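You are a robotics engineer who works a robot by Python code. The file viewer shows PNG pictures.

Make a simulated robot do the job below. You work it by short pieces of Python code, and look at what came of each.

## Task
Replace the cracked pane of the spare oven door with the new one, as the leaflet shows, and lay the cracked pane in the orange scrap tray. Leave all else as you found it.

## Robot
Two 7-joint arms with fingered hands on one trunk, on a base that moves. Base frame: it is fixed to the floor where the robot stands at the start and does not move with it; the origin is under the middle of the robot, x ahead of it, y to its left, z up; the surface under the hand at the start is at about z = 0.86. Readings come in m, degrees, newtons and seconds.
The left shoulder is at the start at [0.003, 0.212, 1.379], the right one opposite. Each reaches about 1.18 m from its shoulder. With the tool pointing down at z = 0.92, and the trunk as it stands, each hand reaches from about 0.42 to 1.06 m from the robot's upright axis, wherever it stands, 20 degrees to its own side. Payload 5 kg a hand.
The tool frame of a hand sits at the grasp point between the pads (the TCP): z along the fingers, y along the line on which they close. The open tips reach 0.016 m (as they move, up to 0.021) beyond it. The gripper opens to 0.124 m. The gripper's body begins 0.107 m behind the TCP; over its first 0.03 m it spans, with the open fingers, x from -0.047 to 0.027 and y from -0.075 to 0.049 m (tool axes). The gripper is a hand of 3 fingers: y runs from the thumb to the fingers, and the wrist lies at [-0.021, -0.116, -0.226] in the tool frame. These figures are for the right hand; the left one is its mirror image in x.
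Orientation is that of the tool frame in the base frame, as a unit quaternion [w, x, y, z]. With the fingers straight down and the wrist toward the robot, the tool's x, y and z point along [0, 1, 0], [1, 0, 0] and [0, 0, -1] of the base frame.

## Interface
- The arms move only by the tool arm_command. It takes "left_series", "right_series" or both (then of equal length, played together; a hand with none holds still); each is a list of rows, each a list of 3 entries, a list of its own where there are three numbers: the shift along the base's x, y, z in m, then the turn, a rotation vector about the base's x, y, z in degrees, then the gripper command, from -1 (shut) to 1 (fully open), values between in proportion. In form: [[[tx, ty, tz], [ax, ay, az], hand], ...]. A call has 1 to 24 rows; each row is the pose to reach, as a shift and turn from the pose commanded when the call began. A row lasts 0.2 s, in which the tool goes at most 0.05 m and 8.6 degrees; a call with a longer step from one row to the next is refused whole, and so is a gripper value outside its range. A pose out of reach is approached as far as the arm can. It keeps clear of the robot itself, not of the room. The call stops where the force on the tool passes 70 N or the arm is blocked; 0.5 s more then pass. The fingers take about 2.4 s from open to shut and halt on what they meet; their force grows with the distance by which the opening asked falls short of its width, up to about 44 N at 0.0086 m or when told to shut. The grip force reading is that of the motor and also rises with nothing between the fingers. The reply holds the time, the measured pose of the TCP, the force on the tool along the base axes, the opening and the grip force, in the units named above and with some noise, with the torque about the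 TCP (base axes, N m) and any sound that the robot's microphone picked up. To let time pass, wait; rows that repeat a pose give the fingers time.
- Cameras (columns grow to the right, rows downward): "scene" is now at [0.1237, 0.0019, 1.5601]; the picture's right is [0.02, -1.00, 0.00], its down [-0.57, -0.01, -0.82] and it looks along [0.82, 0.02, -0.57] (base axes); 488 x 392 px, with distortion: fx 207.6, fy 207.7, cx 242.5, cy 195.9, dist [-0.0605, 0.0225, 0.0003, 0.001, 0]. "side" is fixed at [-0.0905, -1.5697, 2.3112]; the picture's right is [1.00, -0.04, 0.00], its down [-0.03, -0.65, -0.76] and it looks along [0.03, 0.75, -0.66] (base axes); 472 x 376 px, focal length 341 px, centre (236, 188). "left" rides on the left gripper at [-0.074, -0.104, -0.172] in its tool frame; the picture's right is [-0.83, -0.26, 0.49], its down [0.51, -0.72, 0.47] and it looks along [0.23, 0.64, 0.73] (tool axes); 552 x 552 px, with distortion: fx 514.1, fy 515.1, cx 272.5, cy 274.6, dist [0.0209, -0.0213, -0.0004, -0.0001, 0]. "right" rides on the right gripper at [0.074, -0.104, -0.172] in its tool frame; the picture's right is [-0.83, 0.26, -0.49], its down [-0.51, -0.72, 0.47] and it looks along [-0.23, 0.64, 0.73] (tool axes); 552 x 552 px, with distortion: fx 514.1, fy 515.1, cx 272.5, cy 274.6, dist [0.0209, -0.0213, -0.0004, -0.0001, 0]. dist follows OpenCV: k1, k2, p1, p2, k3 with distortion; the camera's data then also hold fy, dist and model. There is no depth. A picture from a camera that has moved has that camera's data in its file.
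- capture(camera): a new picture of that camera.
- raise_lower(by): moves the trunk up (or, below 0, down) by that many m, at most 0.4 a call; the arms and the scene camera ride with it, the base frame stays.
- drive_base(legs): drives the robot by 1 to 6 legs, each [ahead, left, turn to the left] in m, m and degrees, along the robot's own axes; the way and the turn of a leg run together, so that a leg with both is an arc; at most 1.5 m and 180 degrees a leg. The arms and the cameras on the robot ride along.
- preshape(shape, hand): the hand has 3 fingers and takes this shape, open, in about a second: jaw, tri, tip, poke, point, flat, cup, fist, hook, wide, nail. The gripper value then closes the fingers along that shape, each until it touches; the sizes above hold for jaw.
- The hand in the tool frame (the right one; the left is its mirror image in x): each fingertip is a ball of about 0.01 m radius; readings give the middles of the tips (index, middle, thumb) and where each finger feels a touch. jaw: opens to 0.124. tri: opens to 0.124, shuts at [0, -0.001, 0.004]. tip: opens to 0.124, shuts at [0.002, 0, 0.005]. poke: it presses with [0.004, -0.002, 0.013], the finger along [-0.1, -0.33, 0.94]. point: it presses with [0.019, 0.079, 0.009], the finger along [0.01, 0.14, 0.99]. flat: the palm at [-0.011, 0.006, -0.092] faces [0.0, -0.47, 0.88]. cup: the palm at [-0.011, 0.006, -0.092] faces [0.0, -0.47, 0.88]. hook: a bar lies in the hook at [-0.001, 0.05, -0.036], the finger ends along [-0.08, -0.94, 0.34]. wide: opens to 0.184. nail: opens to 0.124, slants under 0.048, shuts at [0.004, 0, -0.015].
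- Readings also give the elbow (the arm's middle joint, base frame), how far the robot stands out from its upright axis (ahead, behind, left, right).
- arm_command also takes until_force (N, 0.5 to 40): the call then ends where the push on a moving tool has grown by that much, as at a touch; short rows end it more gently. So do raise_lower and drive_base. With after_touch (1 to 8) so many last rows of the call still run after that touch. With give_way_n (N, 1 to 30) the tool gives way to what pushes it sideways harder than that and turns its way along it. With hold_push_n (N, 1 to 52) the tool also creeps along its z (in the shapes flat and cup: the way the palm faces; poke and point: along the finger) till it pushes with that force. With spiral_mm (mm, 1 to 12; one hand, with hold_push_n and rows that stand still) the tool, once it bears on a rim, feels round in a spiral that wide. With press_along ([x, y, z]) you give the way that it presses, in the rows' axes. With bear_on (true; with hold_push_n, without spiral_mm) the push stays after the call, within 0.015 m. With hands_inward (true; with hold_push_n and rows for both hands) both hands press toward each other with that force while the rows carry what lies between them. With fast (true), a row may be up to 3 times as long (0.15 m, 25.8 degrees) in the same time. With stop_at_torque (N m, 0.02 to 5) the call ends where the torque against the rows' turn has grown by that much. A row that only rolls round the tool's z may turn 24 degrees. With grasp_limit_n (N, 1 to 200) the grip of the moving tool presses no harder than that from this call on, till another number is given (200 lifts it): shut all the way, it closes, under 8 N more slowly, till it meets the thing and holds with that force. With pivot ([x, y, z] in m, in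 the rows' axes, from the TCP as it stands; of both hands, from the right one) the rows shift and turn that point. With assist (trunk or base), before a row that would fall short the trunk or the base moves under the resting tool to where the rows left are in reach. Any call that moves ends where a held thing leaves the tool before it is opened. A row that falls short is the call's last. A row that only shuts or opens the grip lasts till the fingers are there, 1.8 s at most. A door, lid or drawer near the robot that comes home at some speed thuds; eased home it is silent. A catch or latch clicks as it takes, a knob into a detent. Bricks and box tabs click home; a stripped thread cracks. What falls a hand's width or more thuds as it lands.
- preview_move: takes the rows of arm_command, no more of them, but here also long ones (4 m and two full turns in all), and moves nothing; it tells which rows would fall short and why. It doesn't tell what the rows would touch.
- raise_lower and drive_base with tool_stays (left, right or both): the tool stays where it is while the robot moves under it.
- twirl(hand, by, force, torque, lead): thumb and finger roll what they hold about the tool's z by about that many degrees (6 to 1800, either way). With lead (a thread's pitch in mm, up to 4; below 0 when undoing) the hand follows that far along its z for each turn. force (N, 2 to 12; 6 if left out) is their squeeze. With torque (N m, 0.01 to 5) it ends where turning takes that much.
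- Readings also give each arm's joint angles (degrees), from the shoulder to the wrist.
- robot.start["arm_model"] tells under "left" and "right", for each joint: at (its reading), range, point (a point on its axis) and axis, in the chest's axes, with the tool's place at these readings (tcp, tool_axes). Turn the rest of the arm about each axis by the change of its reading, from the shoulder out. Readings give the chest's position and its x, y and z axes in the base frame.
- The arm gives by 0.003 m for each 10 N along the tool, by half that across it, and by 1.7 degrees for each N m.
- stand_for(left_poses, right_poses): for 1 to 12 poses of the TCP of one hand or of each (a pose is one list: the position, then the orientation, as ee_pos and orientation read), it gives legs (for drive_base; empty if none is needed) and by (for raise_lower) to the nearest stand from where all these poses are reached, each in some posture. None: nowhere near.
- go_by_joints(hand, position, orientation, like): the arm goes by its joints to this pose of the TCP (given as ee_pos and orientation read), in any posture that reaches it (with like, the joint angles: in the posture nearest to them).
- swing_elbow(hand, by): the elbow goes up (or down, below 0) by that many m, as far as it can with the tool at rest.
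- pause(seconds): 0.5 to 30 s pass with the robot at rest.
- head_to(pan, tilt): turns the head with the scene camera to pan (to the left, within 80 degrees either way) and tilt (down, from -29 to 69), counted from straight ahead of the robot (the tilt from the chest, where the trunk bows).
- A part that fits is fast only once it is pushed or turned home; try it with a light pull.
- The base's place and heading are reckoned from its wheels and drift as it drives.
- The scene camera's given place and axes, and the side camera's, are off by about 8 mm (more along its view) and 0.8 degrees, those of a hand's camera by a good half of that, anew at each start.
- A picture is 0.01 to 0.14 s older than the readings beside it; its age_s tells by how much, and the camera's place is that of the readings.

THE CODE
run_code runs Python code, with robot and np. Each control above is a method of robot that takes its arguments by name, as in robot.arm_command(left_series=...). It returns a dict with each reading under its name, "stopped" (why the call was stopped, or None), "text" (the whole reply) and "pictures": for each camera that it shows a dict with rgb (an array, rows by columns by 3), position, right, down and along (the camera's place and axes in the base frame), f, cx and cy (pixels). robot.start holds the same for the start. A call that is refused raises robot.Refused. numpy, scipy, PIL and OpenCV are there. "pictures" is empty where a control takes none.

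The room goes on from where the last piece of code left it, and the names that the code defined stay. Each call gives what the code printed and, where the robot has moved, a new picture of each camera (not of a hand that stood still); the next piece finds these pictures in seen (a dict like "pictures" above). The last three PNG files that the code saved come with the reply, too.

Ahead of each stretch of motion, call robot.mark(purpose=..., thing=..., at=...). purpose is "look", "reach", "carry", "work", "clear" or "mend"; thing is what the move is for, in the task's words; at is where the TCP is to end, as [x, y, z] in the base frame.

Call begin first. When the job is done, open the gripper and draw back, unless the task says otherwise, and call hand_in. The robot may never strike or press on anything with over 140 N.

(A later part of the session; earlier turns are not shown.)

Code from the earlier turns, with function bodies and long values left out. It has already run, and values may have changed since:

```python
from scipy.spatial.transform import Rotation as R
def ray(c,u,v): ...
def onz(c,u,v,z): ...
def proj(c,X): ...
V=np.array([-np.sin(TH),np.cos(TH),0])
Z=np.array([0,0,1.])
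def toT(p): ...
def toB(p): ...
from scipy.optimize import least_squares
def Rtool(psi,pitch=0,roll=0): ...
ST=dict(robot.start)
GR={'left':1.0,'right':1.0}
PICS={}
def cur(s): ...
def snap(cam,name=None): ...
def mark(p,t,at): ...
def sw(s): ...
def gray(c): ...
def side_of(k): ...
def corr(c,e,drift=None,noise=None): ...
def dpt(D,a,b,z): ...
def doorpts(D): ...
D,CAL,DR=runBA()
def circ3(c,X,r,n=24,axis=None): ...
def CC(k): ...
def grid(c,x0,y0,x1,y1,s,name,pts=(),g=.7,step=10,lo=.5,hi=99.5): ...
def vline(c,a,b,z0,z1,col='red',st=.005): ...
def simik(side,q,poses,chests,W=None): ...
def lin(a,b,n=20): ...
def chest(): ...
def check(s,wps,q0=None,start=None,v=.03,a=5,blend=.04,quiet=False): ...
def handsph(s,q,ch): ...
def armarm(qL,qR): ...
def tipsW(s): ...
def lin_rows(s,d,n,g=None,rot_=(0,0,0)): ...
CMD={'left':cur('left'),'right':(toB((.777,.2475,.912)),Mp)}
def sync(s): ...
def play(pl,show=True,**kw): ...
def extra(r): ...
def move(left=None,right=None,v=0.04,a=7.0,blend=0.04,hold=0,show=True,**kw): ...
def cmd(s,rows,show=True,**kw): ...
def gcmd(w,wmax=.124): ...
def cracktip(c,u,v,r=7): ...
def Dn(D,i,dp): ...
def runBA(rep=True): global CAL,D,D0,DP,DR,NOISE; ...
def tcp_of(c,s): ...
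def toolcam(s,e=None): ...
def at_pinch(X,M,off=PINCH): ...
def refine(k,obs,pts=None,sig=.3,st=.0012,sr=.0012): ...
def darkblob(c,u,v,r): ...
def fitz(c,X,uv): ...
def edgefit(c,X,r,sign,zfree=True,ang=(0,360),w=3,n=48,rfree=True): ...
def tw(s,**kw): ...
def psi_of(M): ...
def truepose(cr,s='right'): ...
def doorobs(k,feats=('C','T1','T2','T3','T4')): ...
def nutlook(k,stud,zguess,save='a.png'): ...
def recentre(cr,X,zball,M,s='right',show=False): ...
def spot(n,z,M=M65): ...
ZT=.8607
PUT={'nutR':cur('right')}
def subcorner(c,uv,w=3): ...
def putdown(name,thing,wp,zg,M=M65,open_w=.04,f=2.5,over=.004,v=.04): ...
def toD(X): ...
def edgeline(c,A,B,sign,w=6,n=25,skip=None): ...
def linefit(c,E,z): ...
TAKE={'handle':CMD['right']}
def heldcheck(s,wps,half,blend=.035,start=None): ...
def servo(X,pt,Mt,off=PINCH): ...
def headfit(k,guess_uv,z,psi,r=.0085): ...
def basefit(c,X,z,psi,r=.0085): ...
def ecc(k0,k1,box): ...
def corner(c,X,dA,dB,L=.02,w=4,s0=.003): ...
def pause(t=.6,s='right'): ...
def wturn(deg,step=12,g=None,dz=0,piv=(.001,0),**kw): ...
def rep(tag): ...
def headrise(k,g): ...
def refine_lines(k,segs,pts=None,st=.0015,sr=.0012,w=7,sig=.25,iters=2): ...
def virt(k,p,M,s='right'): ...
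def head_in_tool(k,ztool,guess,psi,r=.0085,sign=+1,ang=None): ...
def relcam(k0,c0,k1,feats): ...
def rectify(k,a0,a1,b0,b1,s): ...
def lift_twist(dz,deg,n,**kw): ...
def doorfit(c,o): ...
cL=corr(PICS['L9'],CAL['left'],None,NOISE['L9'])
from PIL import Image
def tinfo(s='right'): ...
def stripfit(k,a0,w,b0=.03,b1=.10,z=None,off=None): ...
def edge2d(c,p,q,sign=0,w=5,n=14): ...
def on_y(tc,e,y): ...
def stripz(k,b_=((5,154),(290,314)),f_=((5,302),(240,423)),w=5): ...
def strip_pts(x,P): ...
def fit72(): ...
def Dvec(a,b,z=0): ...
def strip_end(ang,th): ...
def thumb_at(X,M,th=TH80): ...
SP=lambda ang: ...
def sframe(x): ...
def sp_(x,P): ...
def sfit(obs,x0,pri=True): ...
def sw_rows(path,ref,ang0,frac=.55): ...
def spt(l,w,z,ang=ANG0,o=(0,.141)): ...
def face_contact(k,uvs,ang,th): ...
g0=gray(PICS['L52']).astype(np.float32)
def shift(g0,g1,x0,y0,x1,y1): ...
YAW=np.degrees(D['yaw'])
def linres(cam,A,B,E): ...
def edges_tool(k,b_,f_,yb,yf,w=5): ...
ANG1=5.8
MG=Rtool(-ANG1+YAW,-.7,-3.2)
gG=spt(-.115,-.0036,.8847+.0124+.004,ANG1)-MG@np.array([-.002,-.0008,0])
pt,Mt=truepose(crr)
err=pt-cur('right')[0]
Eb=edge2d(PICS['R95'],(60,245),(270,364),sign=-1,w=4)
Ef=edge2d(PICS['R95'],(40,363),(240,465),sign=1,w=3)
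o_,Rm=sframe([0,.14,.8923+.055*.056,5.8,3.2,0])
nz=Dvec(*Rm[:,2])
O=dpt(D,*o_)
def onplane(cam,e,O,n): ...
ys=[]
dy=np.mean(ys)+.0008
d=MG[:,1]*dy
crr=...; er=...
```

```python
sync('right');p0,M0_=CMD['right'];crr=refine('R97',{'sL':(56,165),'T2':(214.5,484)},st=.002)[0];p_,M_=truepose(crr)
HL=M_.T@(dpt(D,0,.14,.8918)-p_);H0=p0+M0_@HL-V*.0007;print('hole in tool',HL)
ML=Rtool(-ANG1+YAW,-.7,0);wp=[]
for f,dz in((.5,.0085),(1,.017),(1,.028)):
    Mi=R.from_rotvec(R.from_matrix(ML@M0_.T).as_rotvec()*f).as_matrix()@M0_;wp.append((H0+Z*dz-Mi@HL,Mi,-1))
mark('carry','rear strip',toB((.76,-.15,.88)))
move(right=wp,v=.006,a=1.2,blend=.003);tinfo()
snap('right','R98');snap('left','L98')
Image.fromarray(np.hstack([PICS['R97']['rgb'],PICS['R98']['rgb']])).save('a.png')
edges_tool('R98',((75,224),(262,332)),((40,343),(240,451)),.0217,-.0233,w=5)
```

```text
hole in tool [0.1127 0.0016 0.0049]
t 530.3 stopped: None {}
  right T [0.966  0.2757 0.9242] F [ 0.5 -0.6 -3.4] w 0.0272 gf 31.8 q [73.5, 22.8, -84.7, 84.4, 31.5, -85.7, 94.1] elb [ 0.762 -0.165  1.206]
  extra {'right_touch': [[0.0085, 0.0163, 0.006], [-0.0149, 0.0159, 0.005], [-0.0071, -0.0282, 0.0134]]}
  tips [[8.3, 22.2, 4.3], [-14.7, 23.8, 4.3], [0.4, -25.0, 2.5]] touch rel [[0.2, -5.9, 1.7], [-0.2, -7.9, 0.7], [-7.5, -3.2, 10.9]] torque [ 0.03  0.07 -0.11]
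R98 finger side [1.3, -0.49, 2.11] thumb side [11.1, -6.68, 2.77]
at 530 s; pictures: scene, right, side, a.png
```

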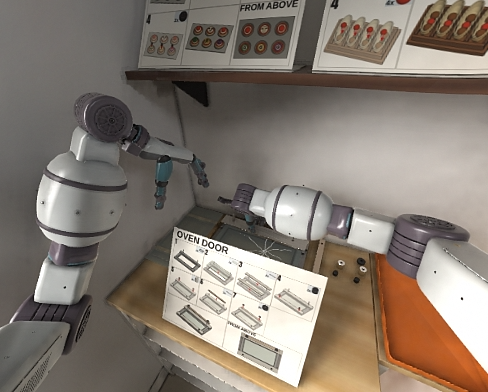

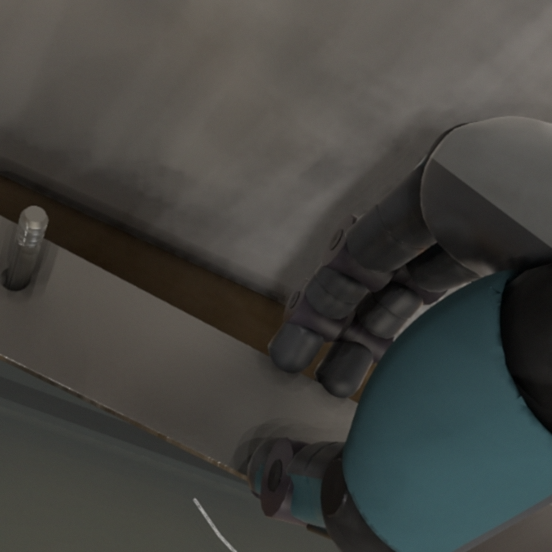

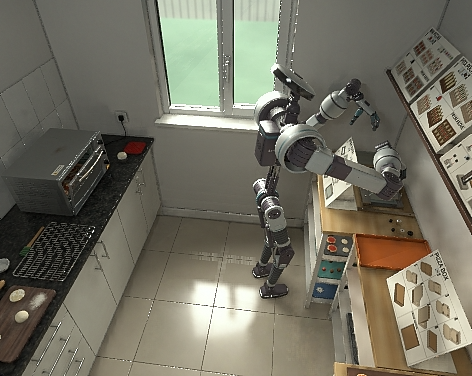

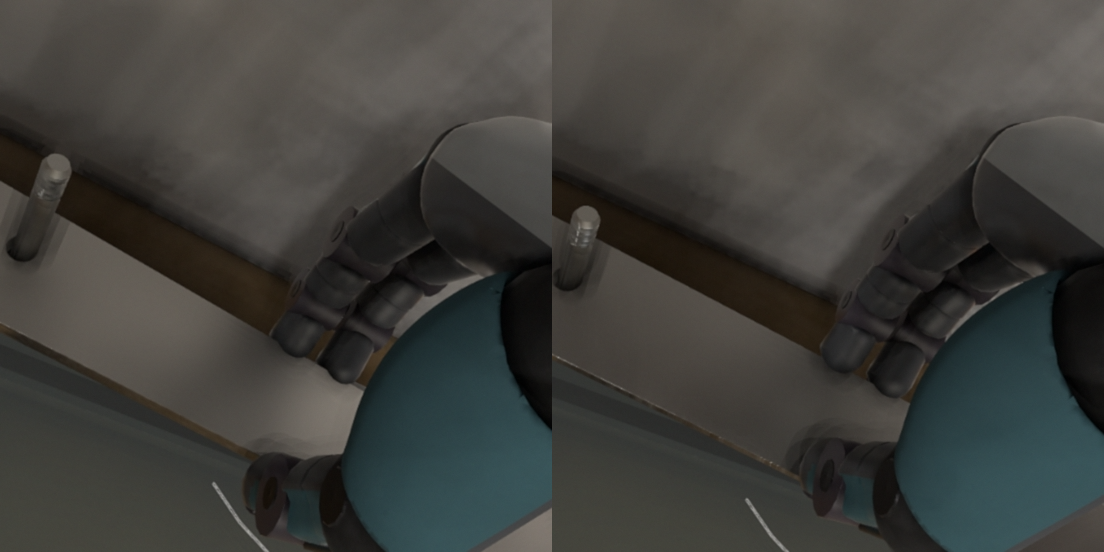

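```python
mark('mend','rear strip',gG)
yh=CMD['right'][1][:,1]*[1,1,0]
rows=[[yh*.0045*min(1,(i+1)/3)-Z*z,[0,0,0],-1] for i,z in enumerate((.002,.005,.008,.011,.013,.015,.017))]
r=cmd('right',rows,until_force=5);tinfo()
r=cmd('right',[[[0,0,0],[0,0,0],gcmd(w)] for w in(.034,.040,.046,.052,.056)],grasp_limit_n=200);tinfo()
snap('right','R99');snap('left','L99')
c=dict(cL);c['rgb']=PICS['L99']['rgb'];grid(c,230,60,552,400,3,'b.png',step=20)
Image.fromarray(np.hstack([PICS['R96']['rgb'],PICS['R99']['rgb']])).save('a.png')
```

```text
t 532.3 stopped: stopped in row 7 (right hand): the force on the tool changed by as much as was asked; the commanded pose now lies on the row's line, as far along as the tool got {}
  right T [0.9697 0.2755 0.9167] F [ 0.4 -0.6 -0.9] w 0.027 gf 32.1 q [72.8, 22.7, -84.4, 83.4, 30.9, -84.8, 94.0] elb [ 0.765 -0.163  1.197]
  extra {'right_touch': [[0.008, 0.0158, 0.0058], [-0.0143, 0.0155, 0.0048], [-0.0081, -0.0278, 0.0141]]}
  tips [[8.3, 22.2, 4.3], [-14.7, 23.8, 4.3], [-0.8, -25.2, 2.6]] touch rel [[-0.3, -6.4, 1.5], [0.4, -8.3, 0.5], [-7.3, -2.6, 11.5]] torque [ 0.11  0.09 -0.1 ]
t 534.6 stopped: None {}
  right T [0.9702 0.2751 0.9192] F [-0.4 -0.3 -1. ] w 0.0552 gf 0.0 q [72.9, 22.6, -84.4, 83.6, 30.9, -85.0, 93.8] elb [ 0.763 -0.166  1.201]
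  extra {'left_mean force': [0.09, 0.07, 0.04], 'right_mean force': [0.0, -0.14, -0.05]}
  tips [[8.7, 38.5, 4.9], [-16.1, 38.4, 4.8], [0.4, -39.7, 3.1]] touch rel None torque [ 0.   -0.02 -0.02]
at 535 s; pictures: scene, right, side, b.png, a.png
```

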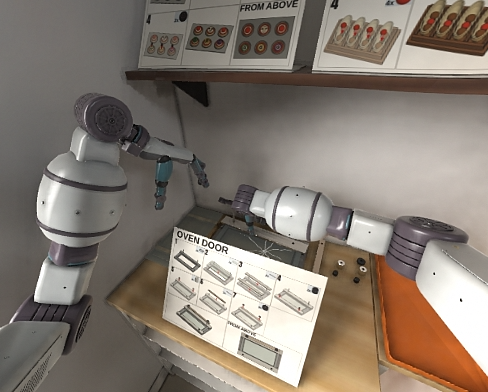

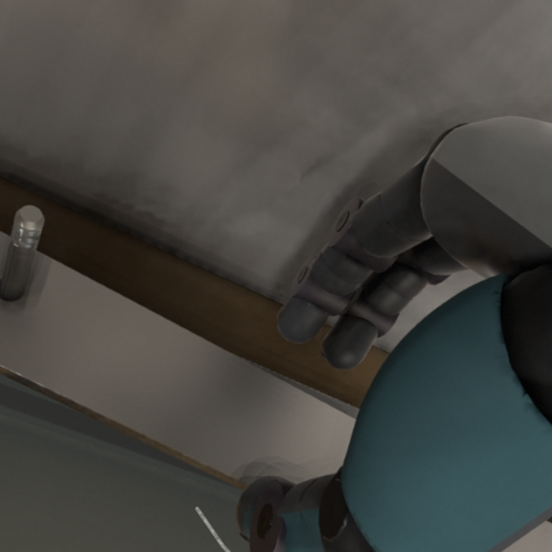

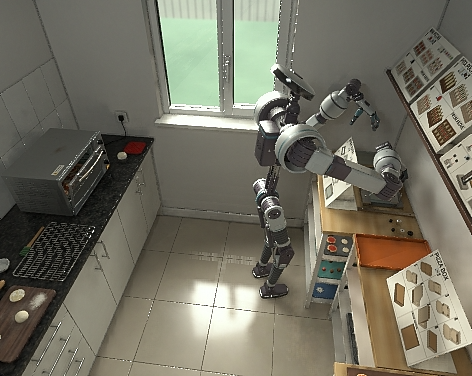

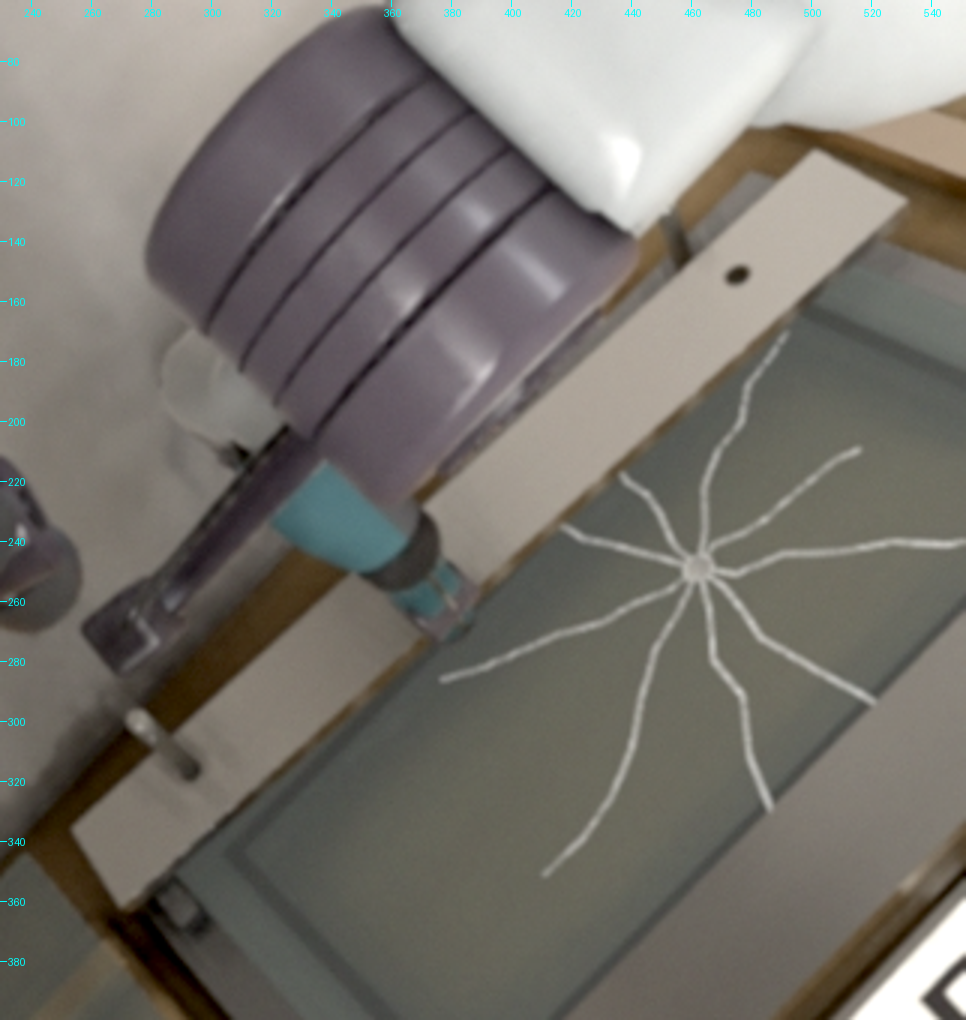

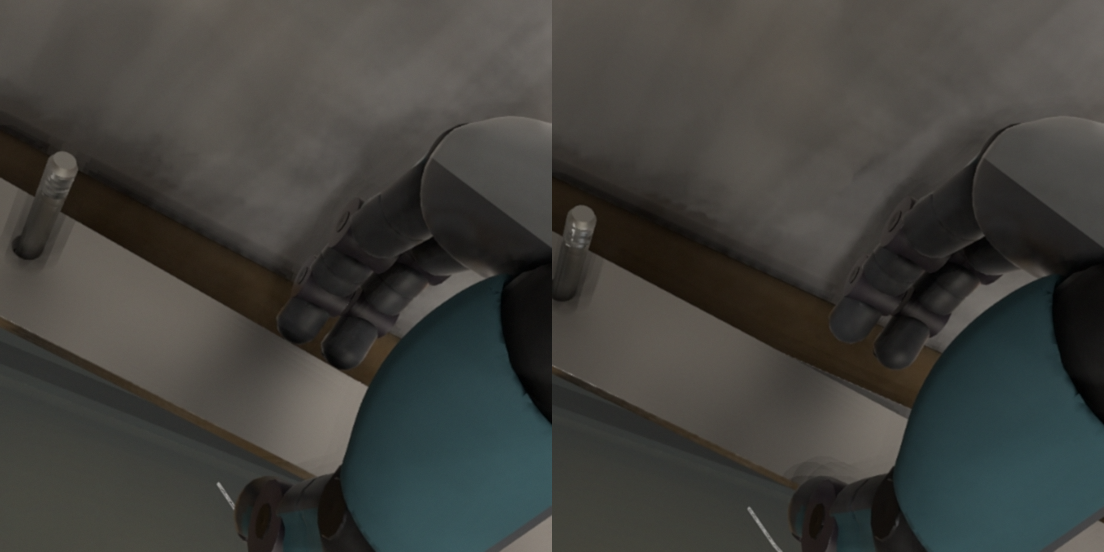

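```python
cr=CC('R99');p,M=cur('right')
Eb=edge2d(PICS['R99'],(50,259),(235,355),sign=-1,w=4);Ef=edge2d(PICS['R99'],(40,388),(225,478),sign=1,w=3)
o_,Rm=sframe([0,.14,.8923+.055*.056,6.8,3.2,0]);nz=Dvec(*Rm[:,2]);O=dpt(D,*o_);cos=[]
for E in(Eb,Ef):
    W=np.array([toD(onplane(cr,e,O,nz)) for e in E]);co=np.polyfit(W[:,1],W[:,0],1);cos.append(co);print(np.degrees(np.arctan(co[0])).round(2),np.polyval(co,.012).round(4))
ANG1=np.degrees(np.arctan(np.mean(cos,0)[0]));ac=np.polyval(np.mean(cos,0),.012)
MG=Rtool(-ANG1+YAW,-1.5,-3.2)
gG=dpt(D,ac,.012,.9012)-MG@np.array([-.002,-.0008,0]);print(ANG1,toD(gG),toD(p))
g=gcmd(.054)
move(right=[(gG+Z*.015,MG,g),(gG+Z*.003,MG,g)],v=.012,a=2,blend=.004,show=False)
r=cmd('right',[[[0,0,0],[0,0,0],g]]*5,hold_push_n=3.5);tinfo()
snap('right','R100')
```

```text
7.01 0.0046
7.13 -0.0423
7.073295643829026 [-0.0178  0.0139  0.9011] [-0.0092  0.0298  0.9192]
t 537.5 stopped: None {}
  right T [0.9614 0.2591 0.9016] F [0.2 0.2 5.1] w 0.0543 gf 0.0 q [72.0, 22.5, -85.6, 83.7, 29.7, -87.8, 93.8] elb [ 0.758 -0.163  1.192]
  extra {'left_mean force': [-0.14, -0.04, 0.06], 'right_mean force': [-0.09, 0.21, 1.81], 'right_touch': [None, None, [0.0047, -0.0425, 0.016]]}
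  tips [[8.1, 37.0, 5.2], [-15.7, 37.2, 5.5], [0.3, -38.4, 3.7]] touch rel [None, None, [4.4, -4.1, 12.3]] torque [0.05 0.22 0.  ]
at 537 s; pictures: scene, right, side
```

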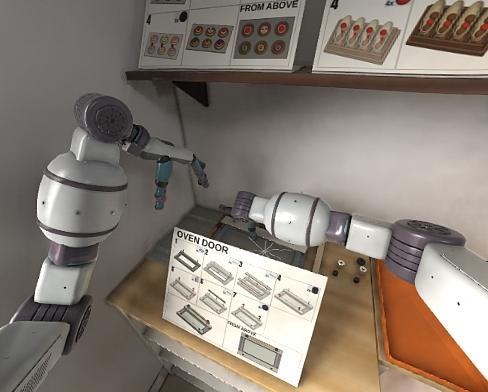

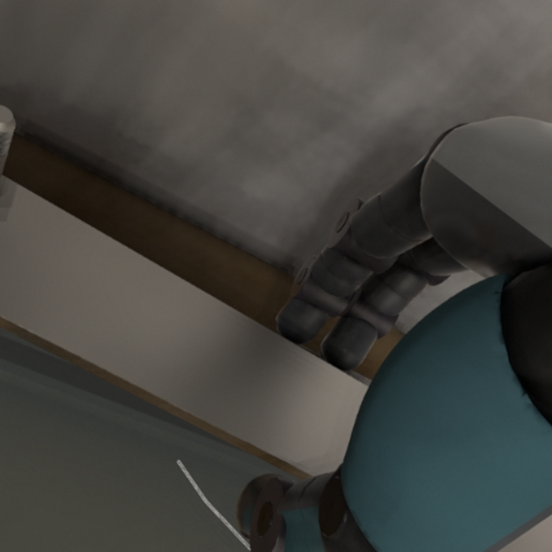

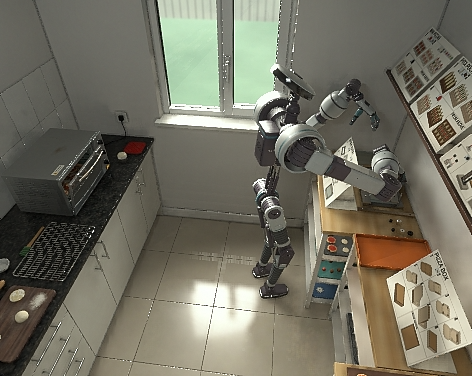

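```python
p0,M0_=CMD['right'];rv=M0_[:,0]*-1.8;k=M0_@np.array([0,-.0425,.016]);sh=k-R.from_rotvec(rv,degrees=True).as_matrix()@k
r=cmd('right',[[sh*.5,rv*.5,gcmd(.051)],[sh,rv,gcmd(.048)],[sh,rv,gcmd(.048)],[sh,rv,-1],[sh,rv,-1]],hold_push_n=3,grasp_limit_n=20);tinfo()
snap('right','R101');TAKE['rear']=cur('right')
edges_tool('R101',((20,186),(262,324)),((20,331),(240,447)),.0222,-.0232,w=6)
Image.fromarray(np.hstack([PICS['R100']['rgb'],PICS['R101']['rgb']])).save('a.png')
```

```text
t 538.8 stopped: None {}
  right T [0.9605 0.2594 0.9007] F [0.7 0.2 3.7] w 0.042 gf 19.8 q [72.0, 22.4, -86.2, 84.3, 28.1, -88.5, 94.7] elb [ 0.757 -0.165  1.194]
  extra {'left_mean force': [0.32, -0.04, 0.19], 'right_mean force': [-0.8, -0.49, 2.34], 'right_touch': [[0.009, 0.0245, 0.0043], [-0.0164, 0.0241, 0.0039], [0.0009, -0.0233, 0.0049]]}
  tips [[9.1, 30.2, 5.3], [-16.3, 32.0, 4.4], [0.7, -28.8, 2.8]] touch rel [[-0.1, -5.7, -1.0], [-0.1, -7.9, -0.5], [0.2, 5.5, 2.1]] torque [ 0.04  0.12 -0.04]
R101 finger side [-3.2, -0.16, 0.02] thumb side [1.8, 0.68, 2.17]
at 539 s; pictures: scene, right, side, a.png
```

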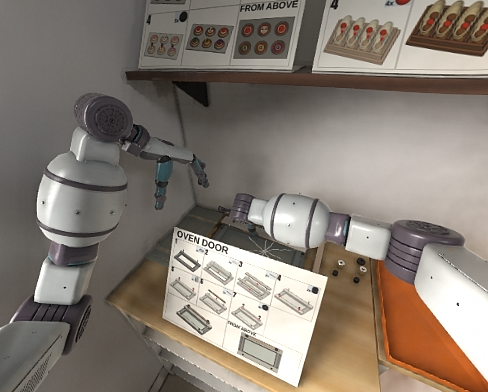

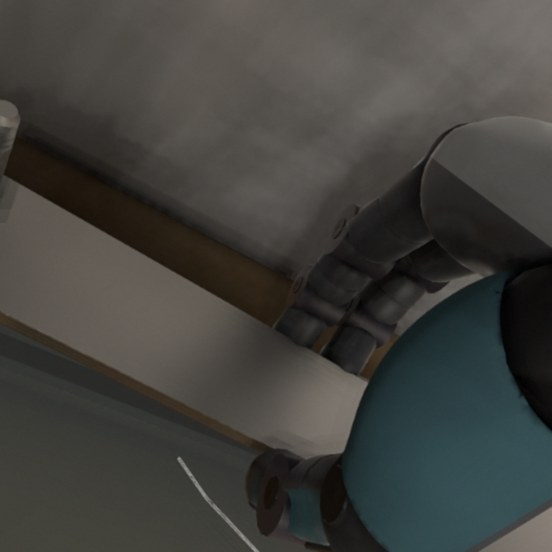

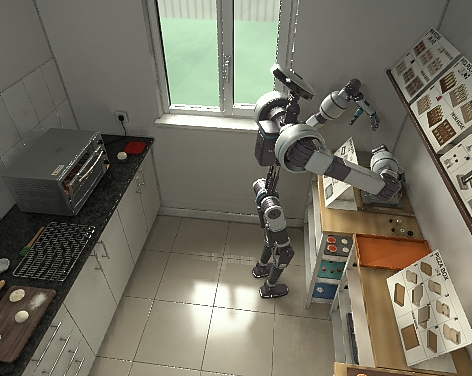

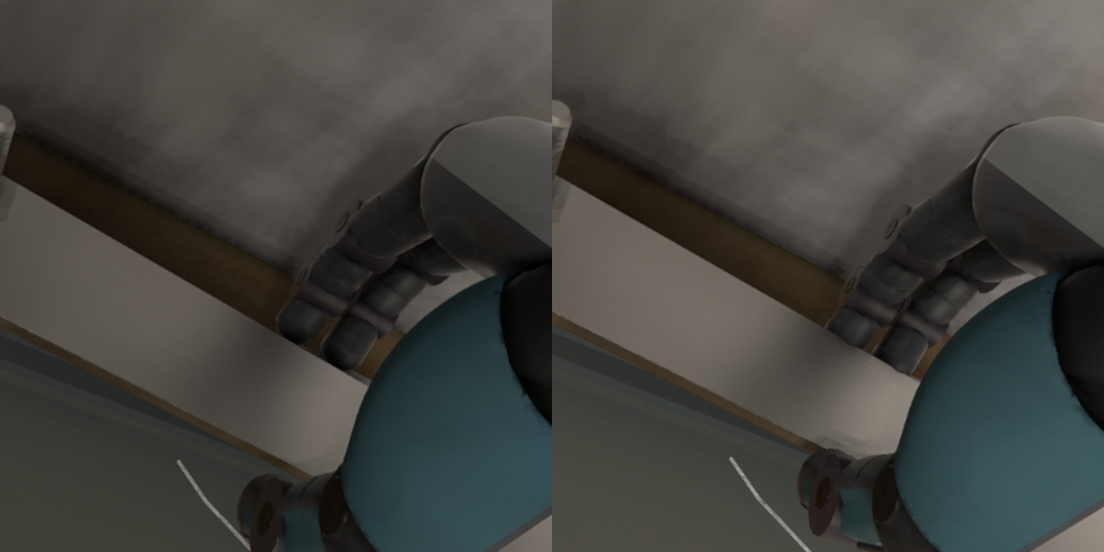

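```python
p0,M0_=CMD['right'];HL=np.array([.127,.004,.003]);H0=p0+M0_@HL
ML=Rtool(psi_of(M0_),0,0);wp=[]
for f,dz in((.5,.009),(1,.018),(1,.028)):
    Mi=R.from_rotvec(R.from_matrix(ML@M0_.T).as_rotvec()*f).as_matrix()@M0_;wp.append((H0+Z*dz-Mi@HL,Mi,-1))
mark('carry','rear strip',toB((.76,-.15,.88)))
move(right=wp,v=.006,a=1.2,blend=.003);tinfo()
snap('right','R102');snap('left','L102')
Image.fromarray(np.hstack([PICS['R101']['rgb'],PICS['R102']['rgb']])).save('a.png')
c=dict(cL);c['rgb']=PICS['L102']['rgb'];grid(c,230,60,552,400,3,'b.png',step=20)
```

```text
t 541.4 stopped: None {}
  right T [0.9624 0.2573 0.9199] F [-0.2 -1.  -0.6] w 0.0411 gf 20.1 q [71.8, 24.5, -83.2, 86.5, 30.6, -87.0, 94.2] elb [ 0.761 -0.178  1.195]
  extra {'right_touch': [[0.0092, 0.0239, 0.0047], [-0.0166, 0.024, 0.0038], [-0.0007, -0.0212, 0.0029]]}
  tips [[9.1, 30.2, 5.3], [-15.4, 30.7, 3.6], [0.7, -28.8, 2.8]] touch rel [[0.1, -6.3, -0.6], [-1.2, -6.7, 0.2], [-1.4, 7.6, 0.1]] torque [-0.    0.01  0.  ]
at 541 s; pictures: scene, right, side, a.png, b.png
```

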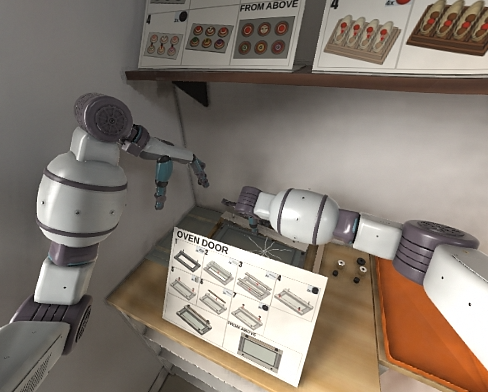

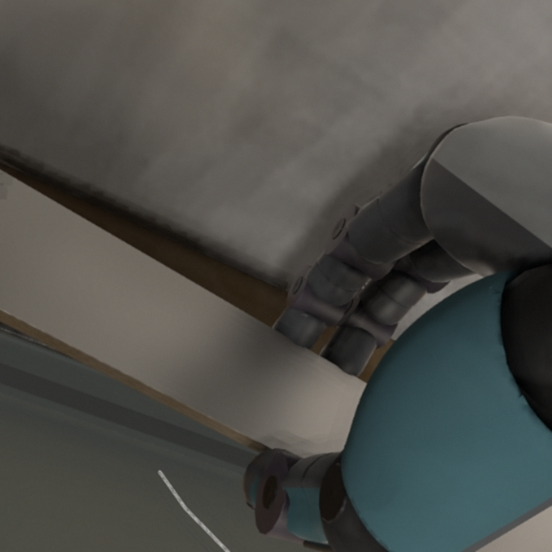

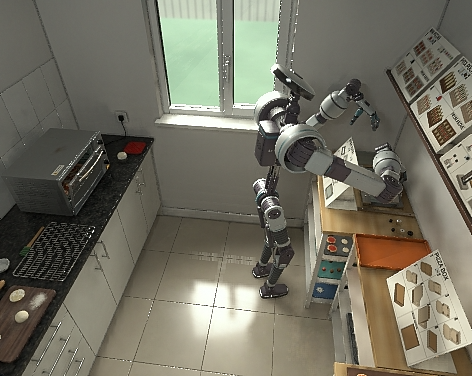

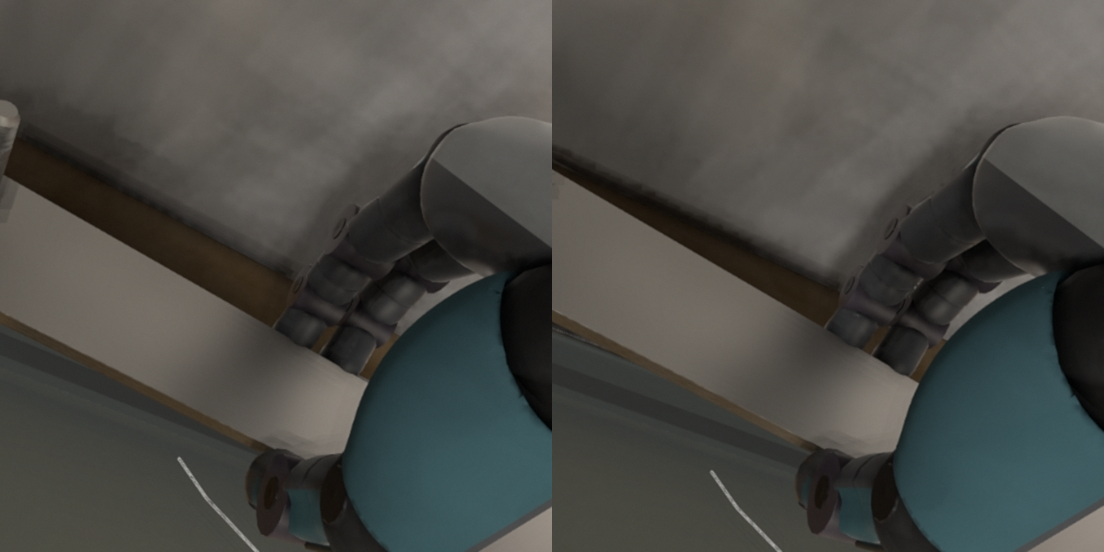

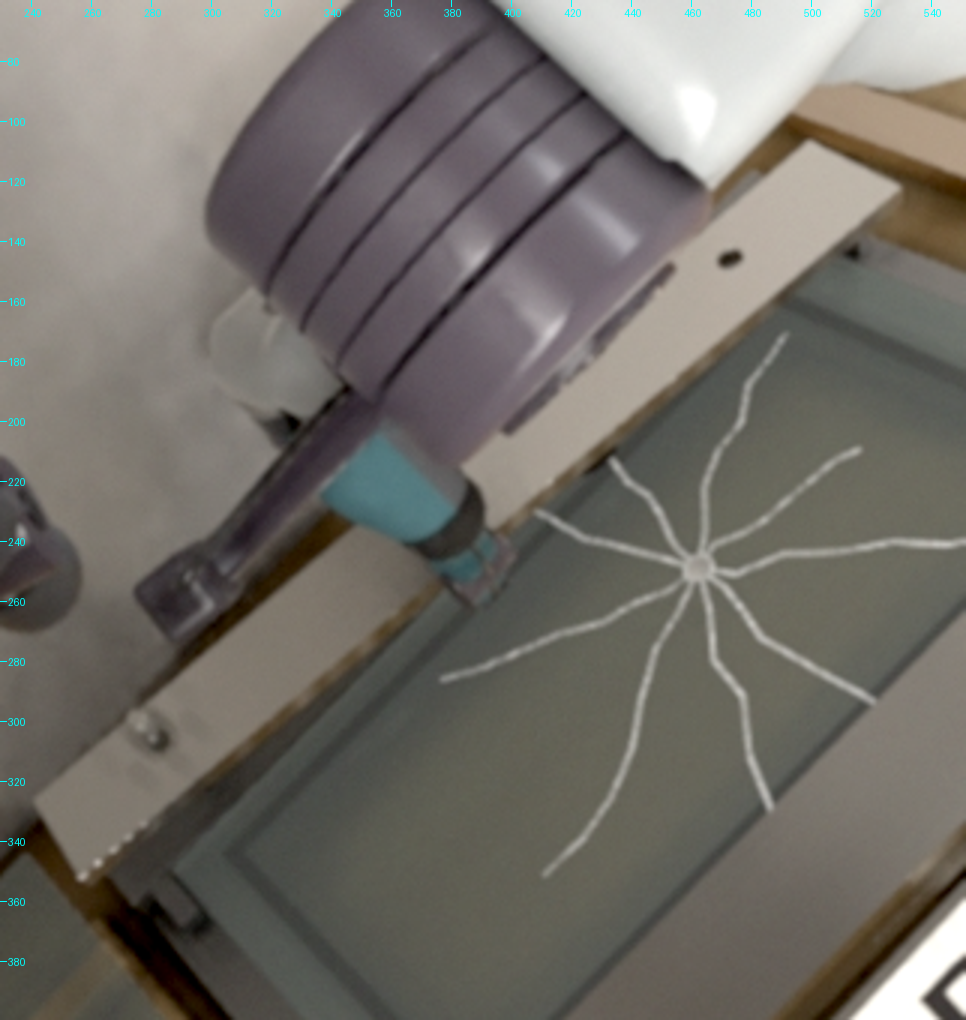

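```python
r=cmd('right',[[Z*z+V*.0003,[0,0,0],-1] for z in(.004,.011,.019,.027,.035,.043,.050)]);tinfo()
snap('right','R103');S=snap('scene','S103')
edges_tool('R103',((20,180),(262,324)),((20,326),(240,441)),.0236,-.0216,w=5)
grid(S,325,250,385,295,18,'a.png',step=5)
c0=CC('Rrel_spR');grid(c0,200,320,380,500,5,'b.png',[tuple(proj(c0,toB((.936,-.1535,ZT+.026)))[0])],step=20)
```

```text
t 543.2 stopped: None {}
  right T [0.9629 0.2583 0.9712] F [-0.  -0.5 -0.7] w 0.0409 gf 19.9 q [74.7, 25.2, -81.6, 89.3, 33.1, -90.6, 93.0] elb [ 0.769 -0.181  1.218]
  extra {'right_touch': [[0.0086, 0.0236, 0.0052], [-0.0158, 0.0239, 0.0045], [0.0014, -0.0214, 0.003]]}
  tips [[9.1, 30.2, 5.3], [-15.4, 30.7, 3.6], [0.9, -29.1, 2.7]] touch rel [[-0.5, -6.6, -0.1], [-0.4, -6.8, 0.9], [0.5, 7.7, 0.3]] torque [-0.01  0.02 -0.01]
R103 finger side [2.3, -3.36, 1.2] thumb side [5.5, -1.65, 1.95]
at 543 s; pictures: scene, right, side, a.png, b.png
```

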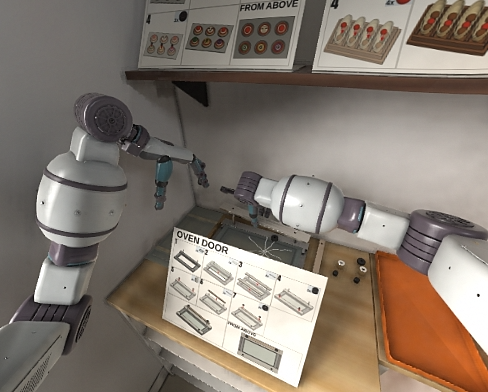

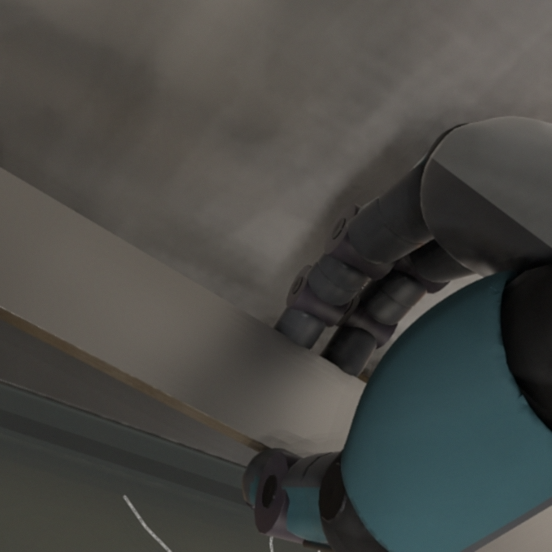

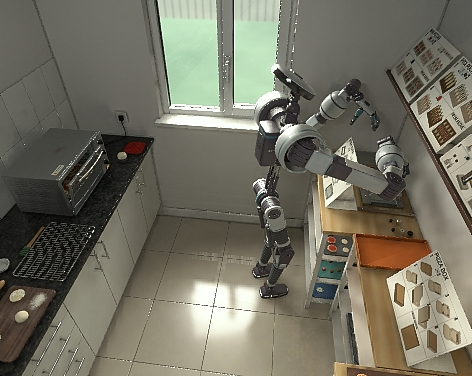

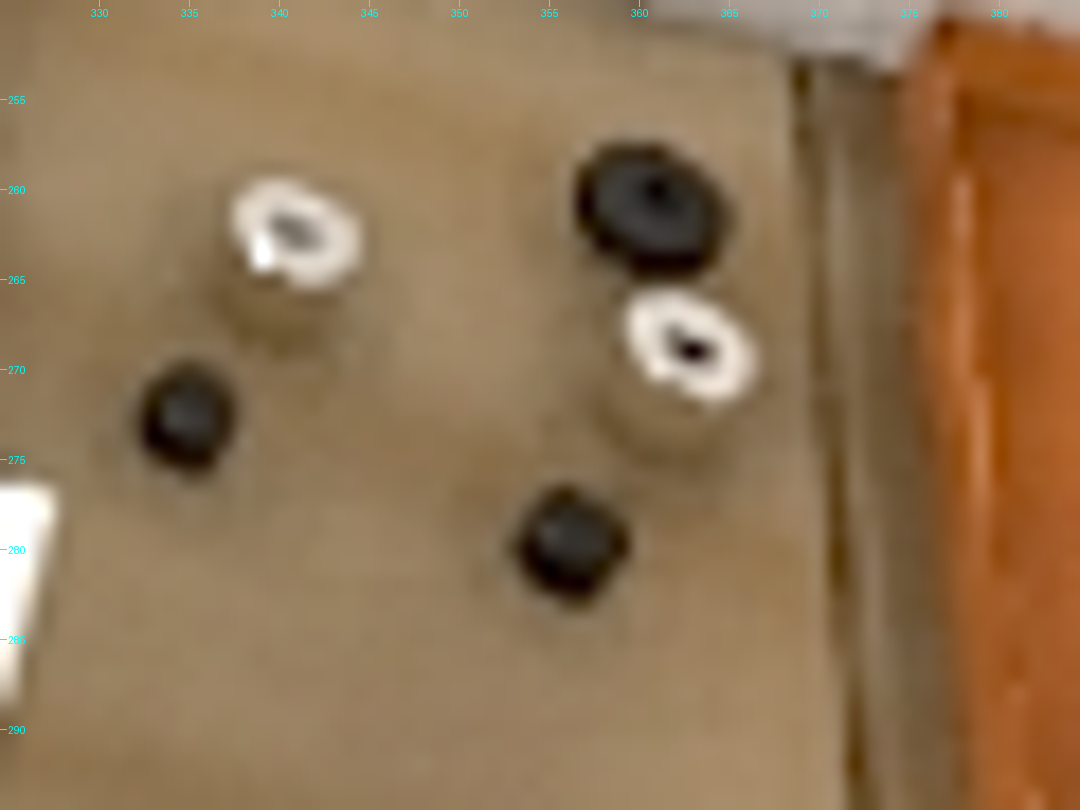

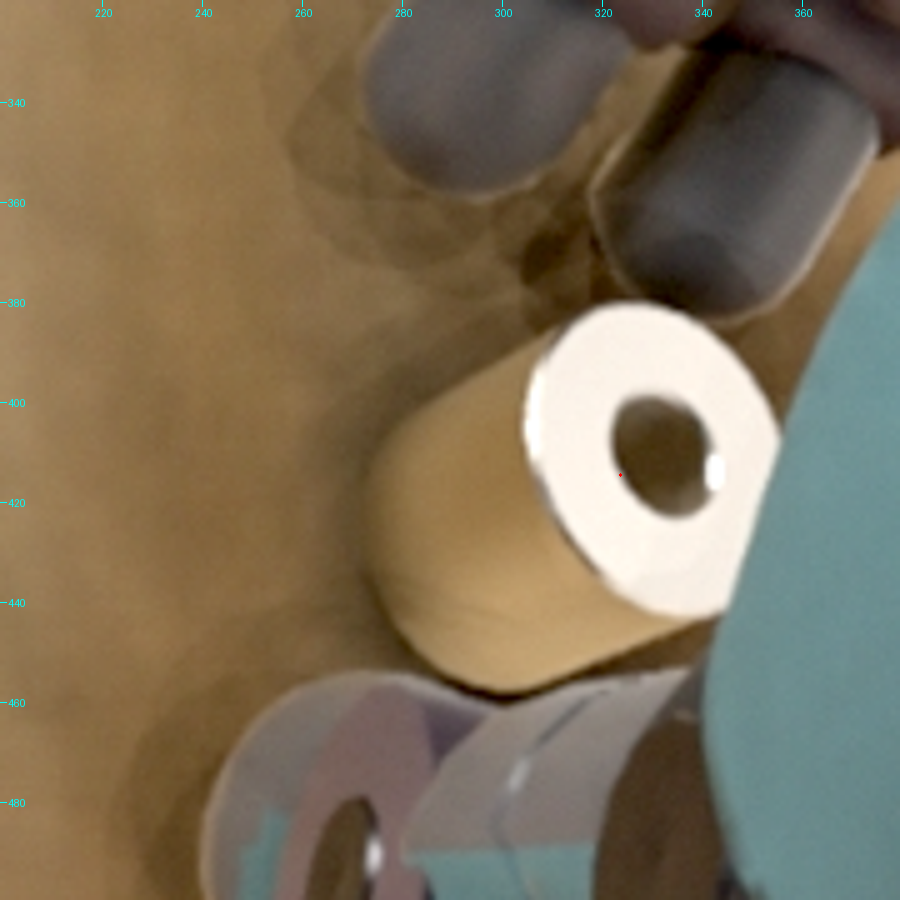

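```python
SPRP=toT(onz(c0,332,410.5,ZT+.026));print(SPRP)
MLa=Rtool(87.1,0,-5.3)
gL=toB((.745,-.144,ZT+.013))-MLa@np.array([0,.001,.0062])
wp=[(toB((.93,.12,.985)),Rtool(0),-1),(toB((.885,-.02,.985)),Rtool(25),-1),(toB((.80,-.12,.97)),Rtool(68,0,-2),-1),(gL+Z*.045,MLa,-1),(gL+Z*.012,MLa,-1)]
q,_=check('right',wp);heldcheck('right',wp,(.21,.025))
mark('carry','rear strip',gL)
move(right=wp,v=.035,a=6,blend=.035);tinfo()
snap('right','R104');S=snap('scene','S104');grid(S,290,240,430,392,7,'a.png',step=10)
```

```text
[ 0.9402 -0.1518  0.8867]
check right {'leaf': (0.045, 'cam'), 'rear': (0.036, 'palm'), 'left': (0.287, 'cam'), 'shelf': (0.168, 'fore')} margin [95.0, 50.0, 51.0, 19.0, 77.0, 25.0, 79.0] swivel 109 q [67.0, 85.0, -96.0, 123.0, 86.0, -27.0, -38.0]
held: max u 1.014 max v 0.459 leaf 0.033
t 548.6 stopped: None {}
  right T [ 0.7443 -0.1461  0.8918] F [-0.7  0.4 -1.1] w 0.0398 gf 19.7 q [63.7, 85.7, -93.1, 123.2, 85.3, -27.1, -37.5] elb [ 0.549 -0.594  1.34 ]
  extra {'right_touch': [[0.0084, 0.0242, 0.0052], [-0.015, 0.0238, 0.0051], [0.0, -0.0209, 0.0021]]}
  tips [[7.9, 30.3, 5.2], [-14.8, 33.0, 5.9], [0.6, -29.2, 2.0]] touch rel [[0.5, -6.1, 0.0], [-0.2, -9.2, -0.8], [-0.6, 8.3, 0.1]] torque [ 0.01  0.04 -0.01]
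at 549 s; pictures: scene, right, side, a.png
```

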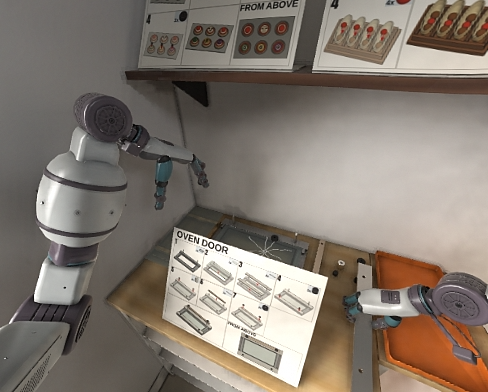

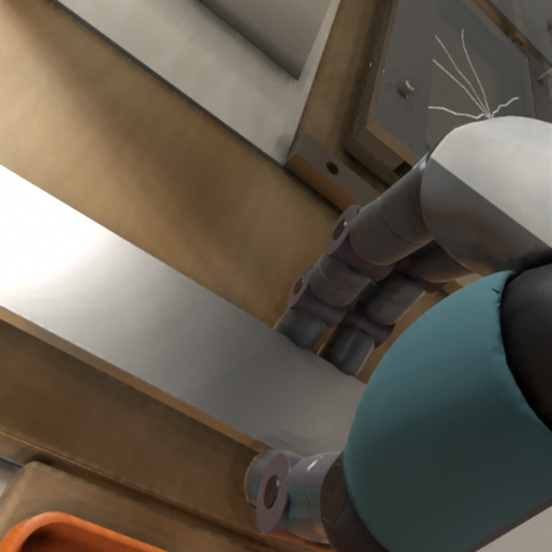

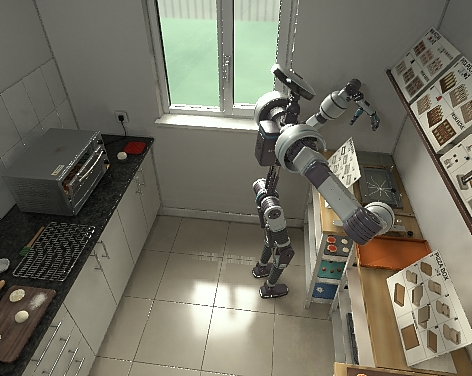

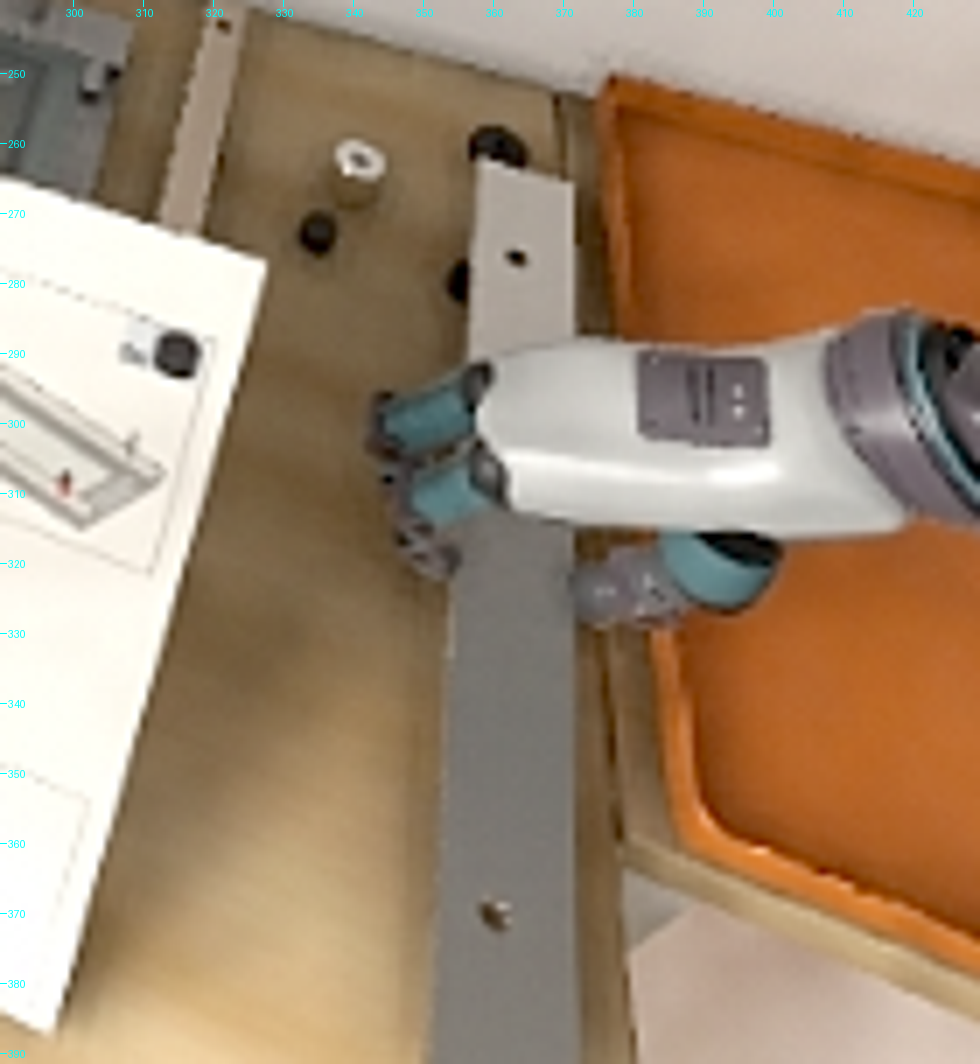

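```python
r=cmd('right',lin_rows('right',-Z*.017,8),until_force=2.5);tinfo()
PUT['rear']=cur('right');snap('right','Rput_rear')
mark('clear','rear strip',PUT['rear'][0]+Z*.05)
cmd('right',[[[0,0,0],[0,0,0],gcmd(w)] for w in(.044,.049,.053)],grasp_limit_n=200);tinfo();snap('right','Rrel_rear')
Image.fromarray(np.hstack([PICS['Rput_rear']['rgb'],PICS['Rrel_rear']['rgb']])).save('a.png')
```

```text
t 550.5 stopped: stopped in row 7 (right hand): the force on the tool changed by as much as was asked; the commanded pose now lies on the row's line, as far along as the tool got {}
  right T [ 0.7449 -0.1471  0.8808] F [ 1.   0.4 -0.9] w 0.0405 gf 19.4 q [62.7, 85.0, -93.4, 122.4, 84.7, -26.0, -37.6] elb [ 0.557 -0.592  1.335]
  extra {'right_touch': [[0.0088, 0.0241, 0.0051], [-0.0152, 0.0241, 0.004], [0.0008, -0.0211, 0.003]]}
  tips [[7.9, 30.3, 5.2], [-15.4, 31.1, 3.7], [0.7, -29.3, 3.1]] touch rel [[0.9, -6.2, -0.1], [0.2, -7.0, 0.3], [0.1, 8.2, -0.1]] torque [ 0.02  0.02 -0.01]
t 552.6 stopped: None {}
  right T [ 0.7429 -0.1464  0.8843] F [-0.5 -0.4 -0.1] w 0.0537 gf 0.0 q [62.8, 85.3, -93.2, 122.8, 84.7, -26.2, -37.4] elb [ 0.554 -0.596  1.337]
  extra {'left_mean force': [0.05, 0.09, -0.09], 'right_mean force': [0.06, -0.16, -0.18]}
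  tips [[8.9, 36.0, 5.0], [-15.8, 36.1, 4.6], [0.0, -37.3, 2.7]] touch rel None torque [ 0.   -0.01  0.01]
at 553 s; pictures: scene, right, side, a.png
```

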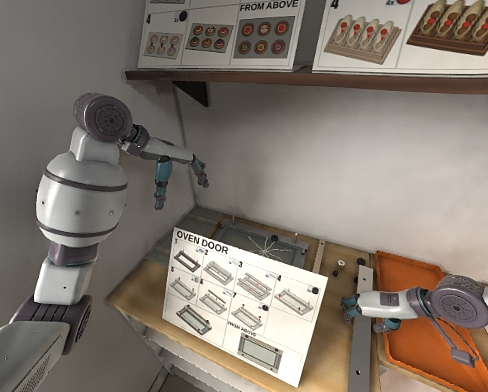

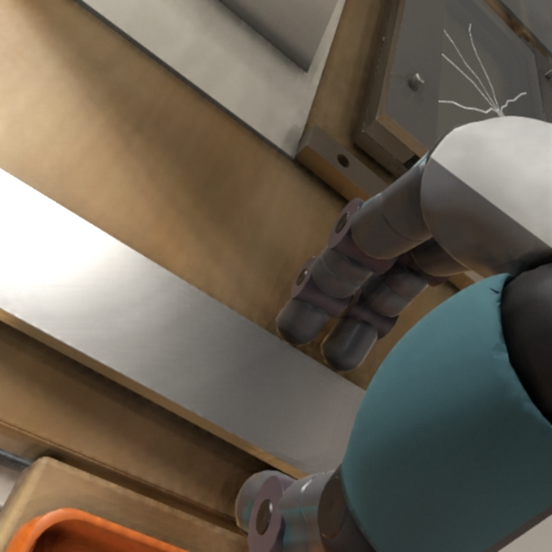

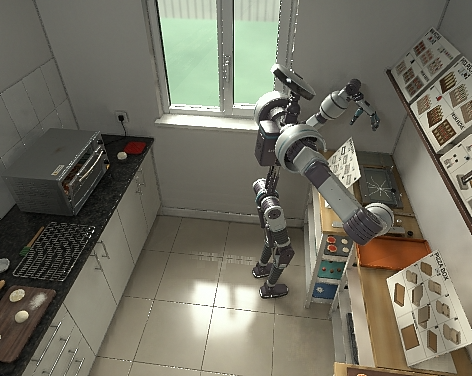

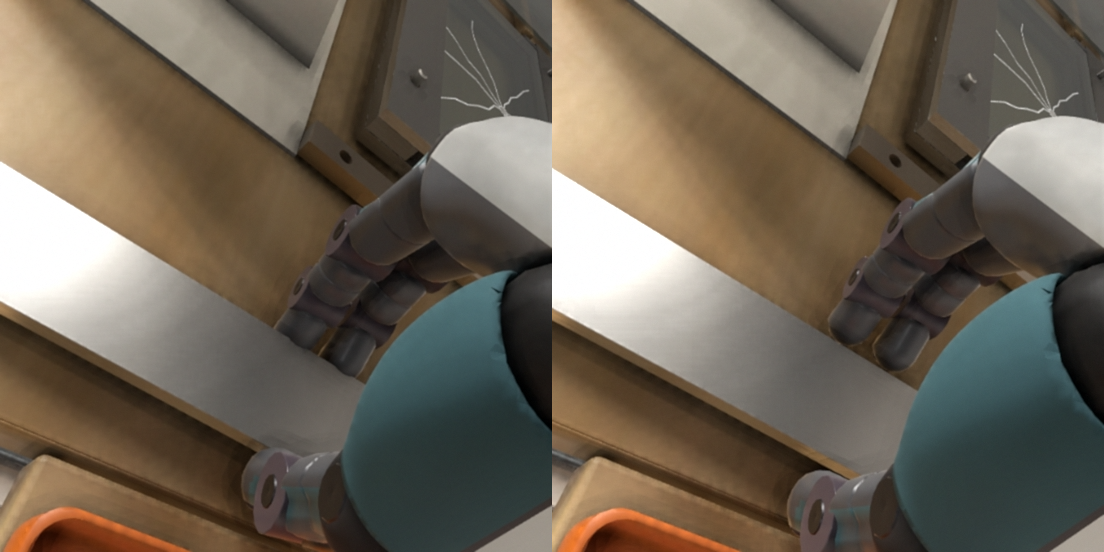

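```python
snap('left','L105');c=dict(cL);c['rgb']=PICS['L105']['rgb'];g1=gray(c).astype(np.float32)
sh={n:shift(g0,g1,*b) for n,b in dict(leaf=(420,480,545,545),newp=(218,335,245,365),pin=(398,425,426,453),C=(452,240,490,275),sR=(442,108,460,126),sL=(266,289,282,304)).items()};print(sh)
drift=(sh['leaf'][1]*1+sh['newp'][1]*0)
D52=dict(D);D52.update(u=.9781,v=.2435,yaw=-.0262);P0=doorpts(D52)
o={n:proj(c,P0[n])[0]+sh[n][1]-drift for n in('sR','sL','C')};uvp=proj(c,dpt(D52,-.2025,.14,.9))[0]+sh['pin'][1]-drift
def f(x):
    d=dict(D);d.update(u=x[0],v=x[1],yaw=x[2]);pts=doorpts(d);return np.r_[(proj(c,[pts[n] for n in o])-np.array(list(o.values()))).ravel(),proj(c,dpt(d,-.2025,.14,.9))[0]-uvp]
s=least_squares(f,[D['u'],D['v'],D['yaw']],x_scale=.001);print(s.x,s.fun.round(2),[D['u'],D['v'],D['yaw']])
grid(c,230,60,552,400,3,'b.png',step=20)
```

```text
{'leaf': (0.99, array([1.46, 0.6 ])), 'newp': (0.993, array([2.28, 1.17])), 'pin': (0.962, array([0.91, 1.76])), 'C': (0.981, array([-0.27,  2.64])), 'sR': (0.986, array([-1.04,  3.78])), 'sL': (0.984, array([0.88, 2.58]))}
[ 0.9781  0.2464 -0.0203] [ 0.16 -1.49 -0.8   0.33  0.08 -0.53 -0.05  0.92] [np.float64(0.9787525389693167), np.float64(0.24517779018755034), np.float64(-0.020936046989926006)]
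at 553 s; pictures: b.png
```

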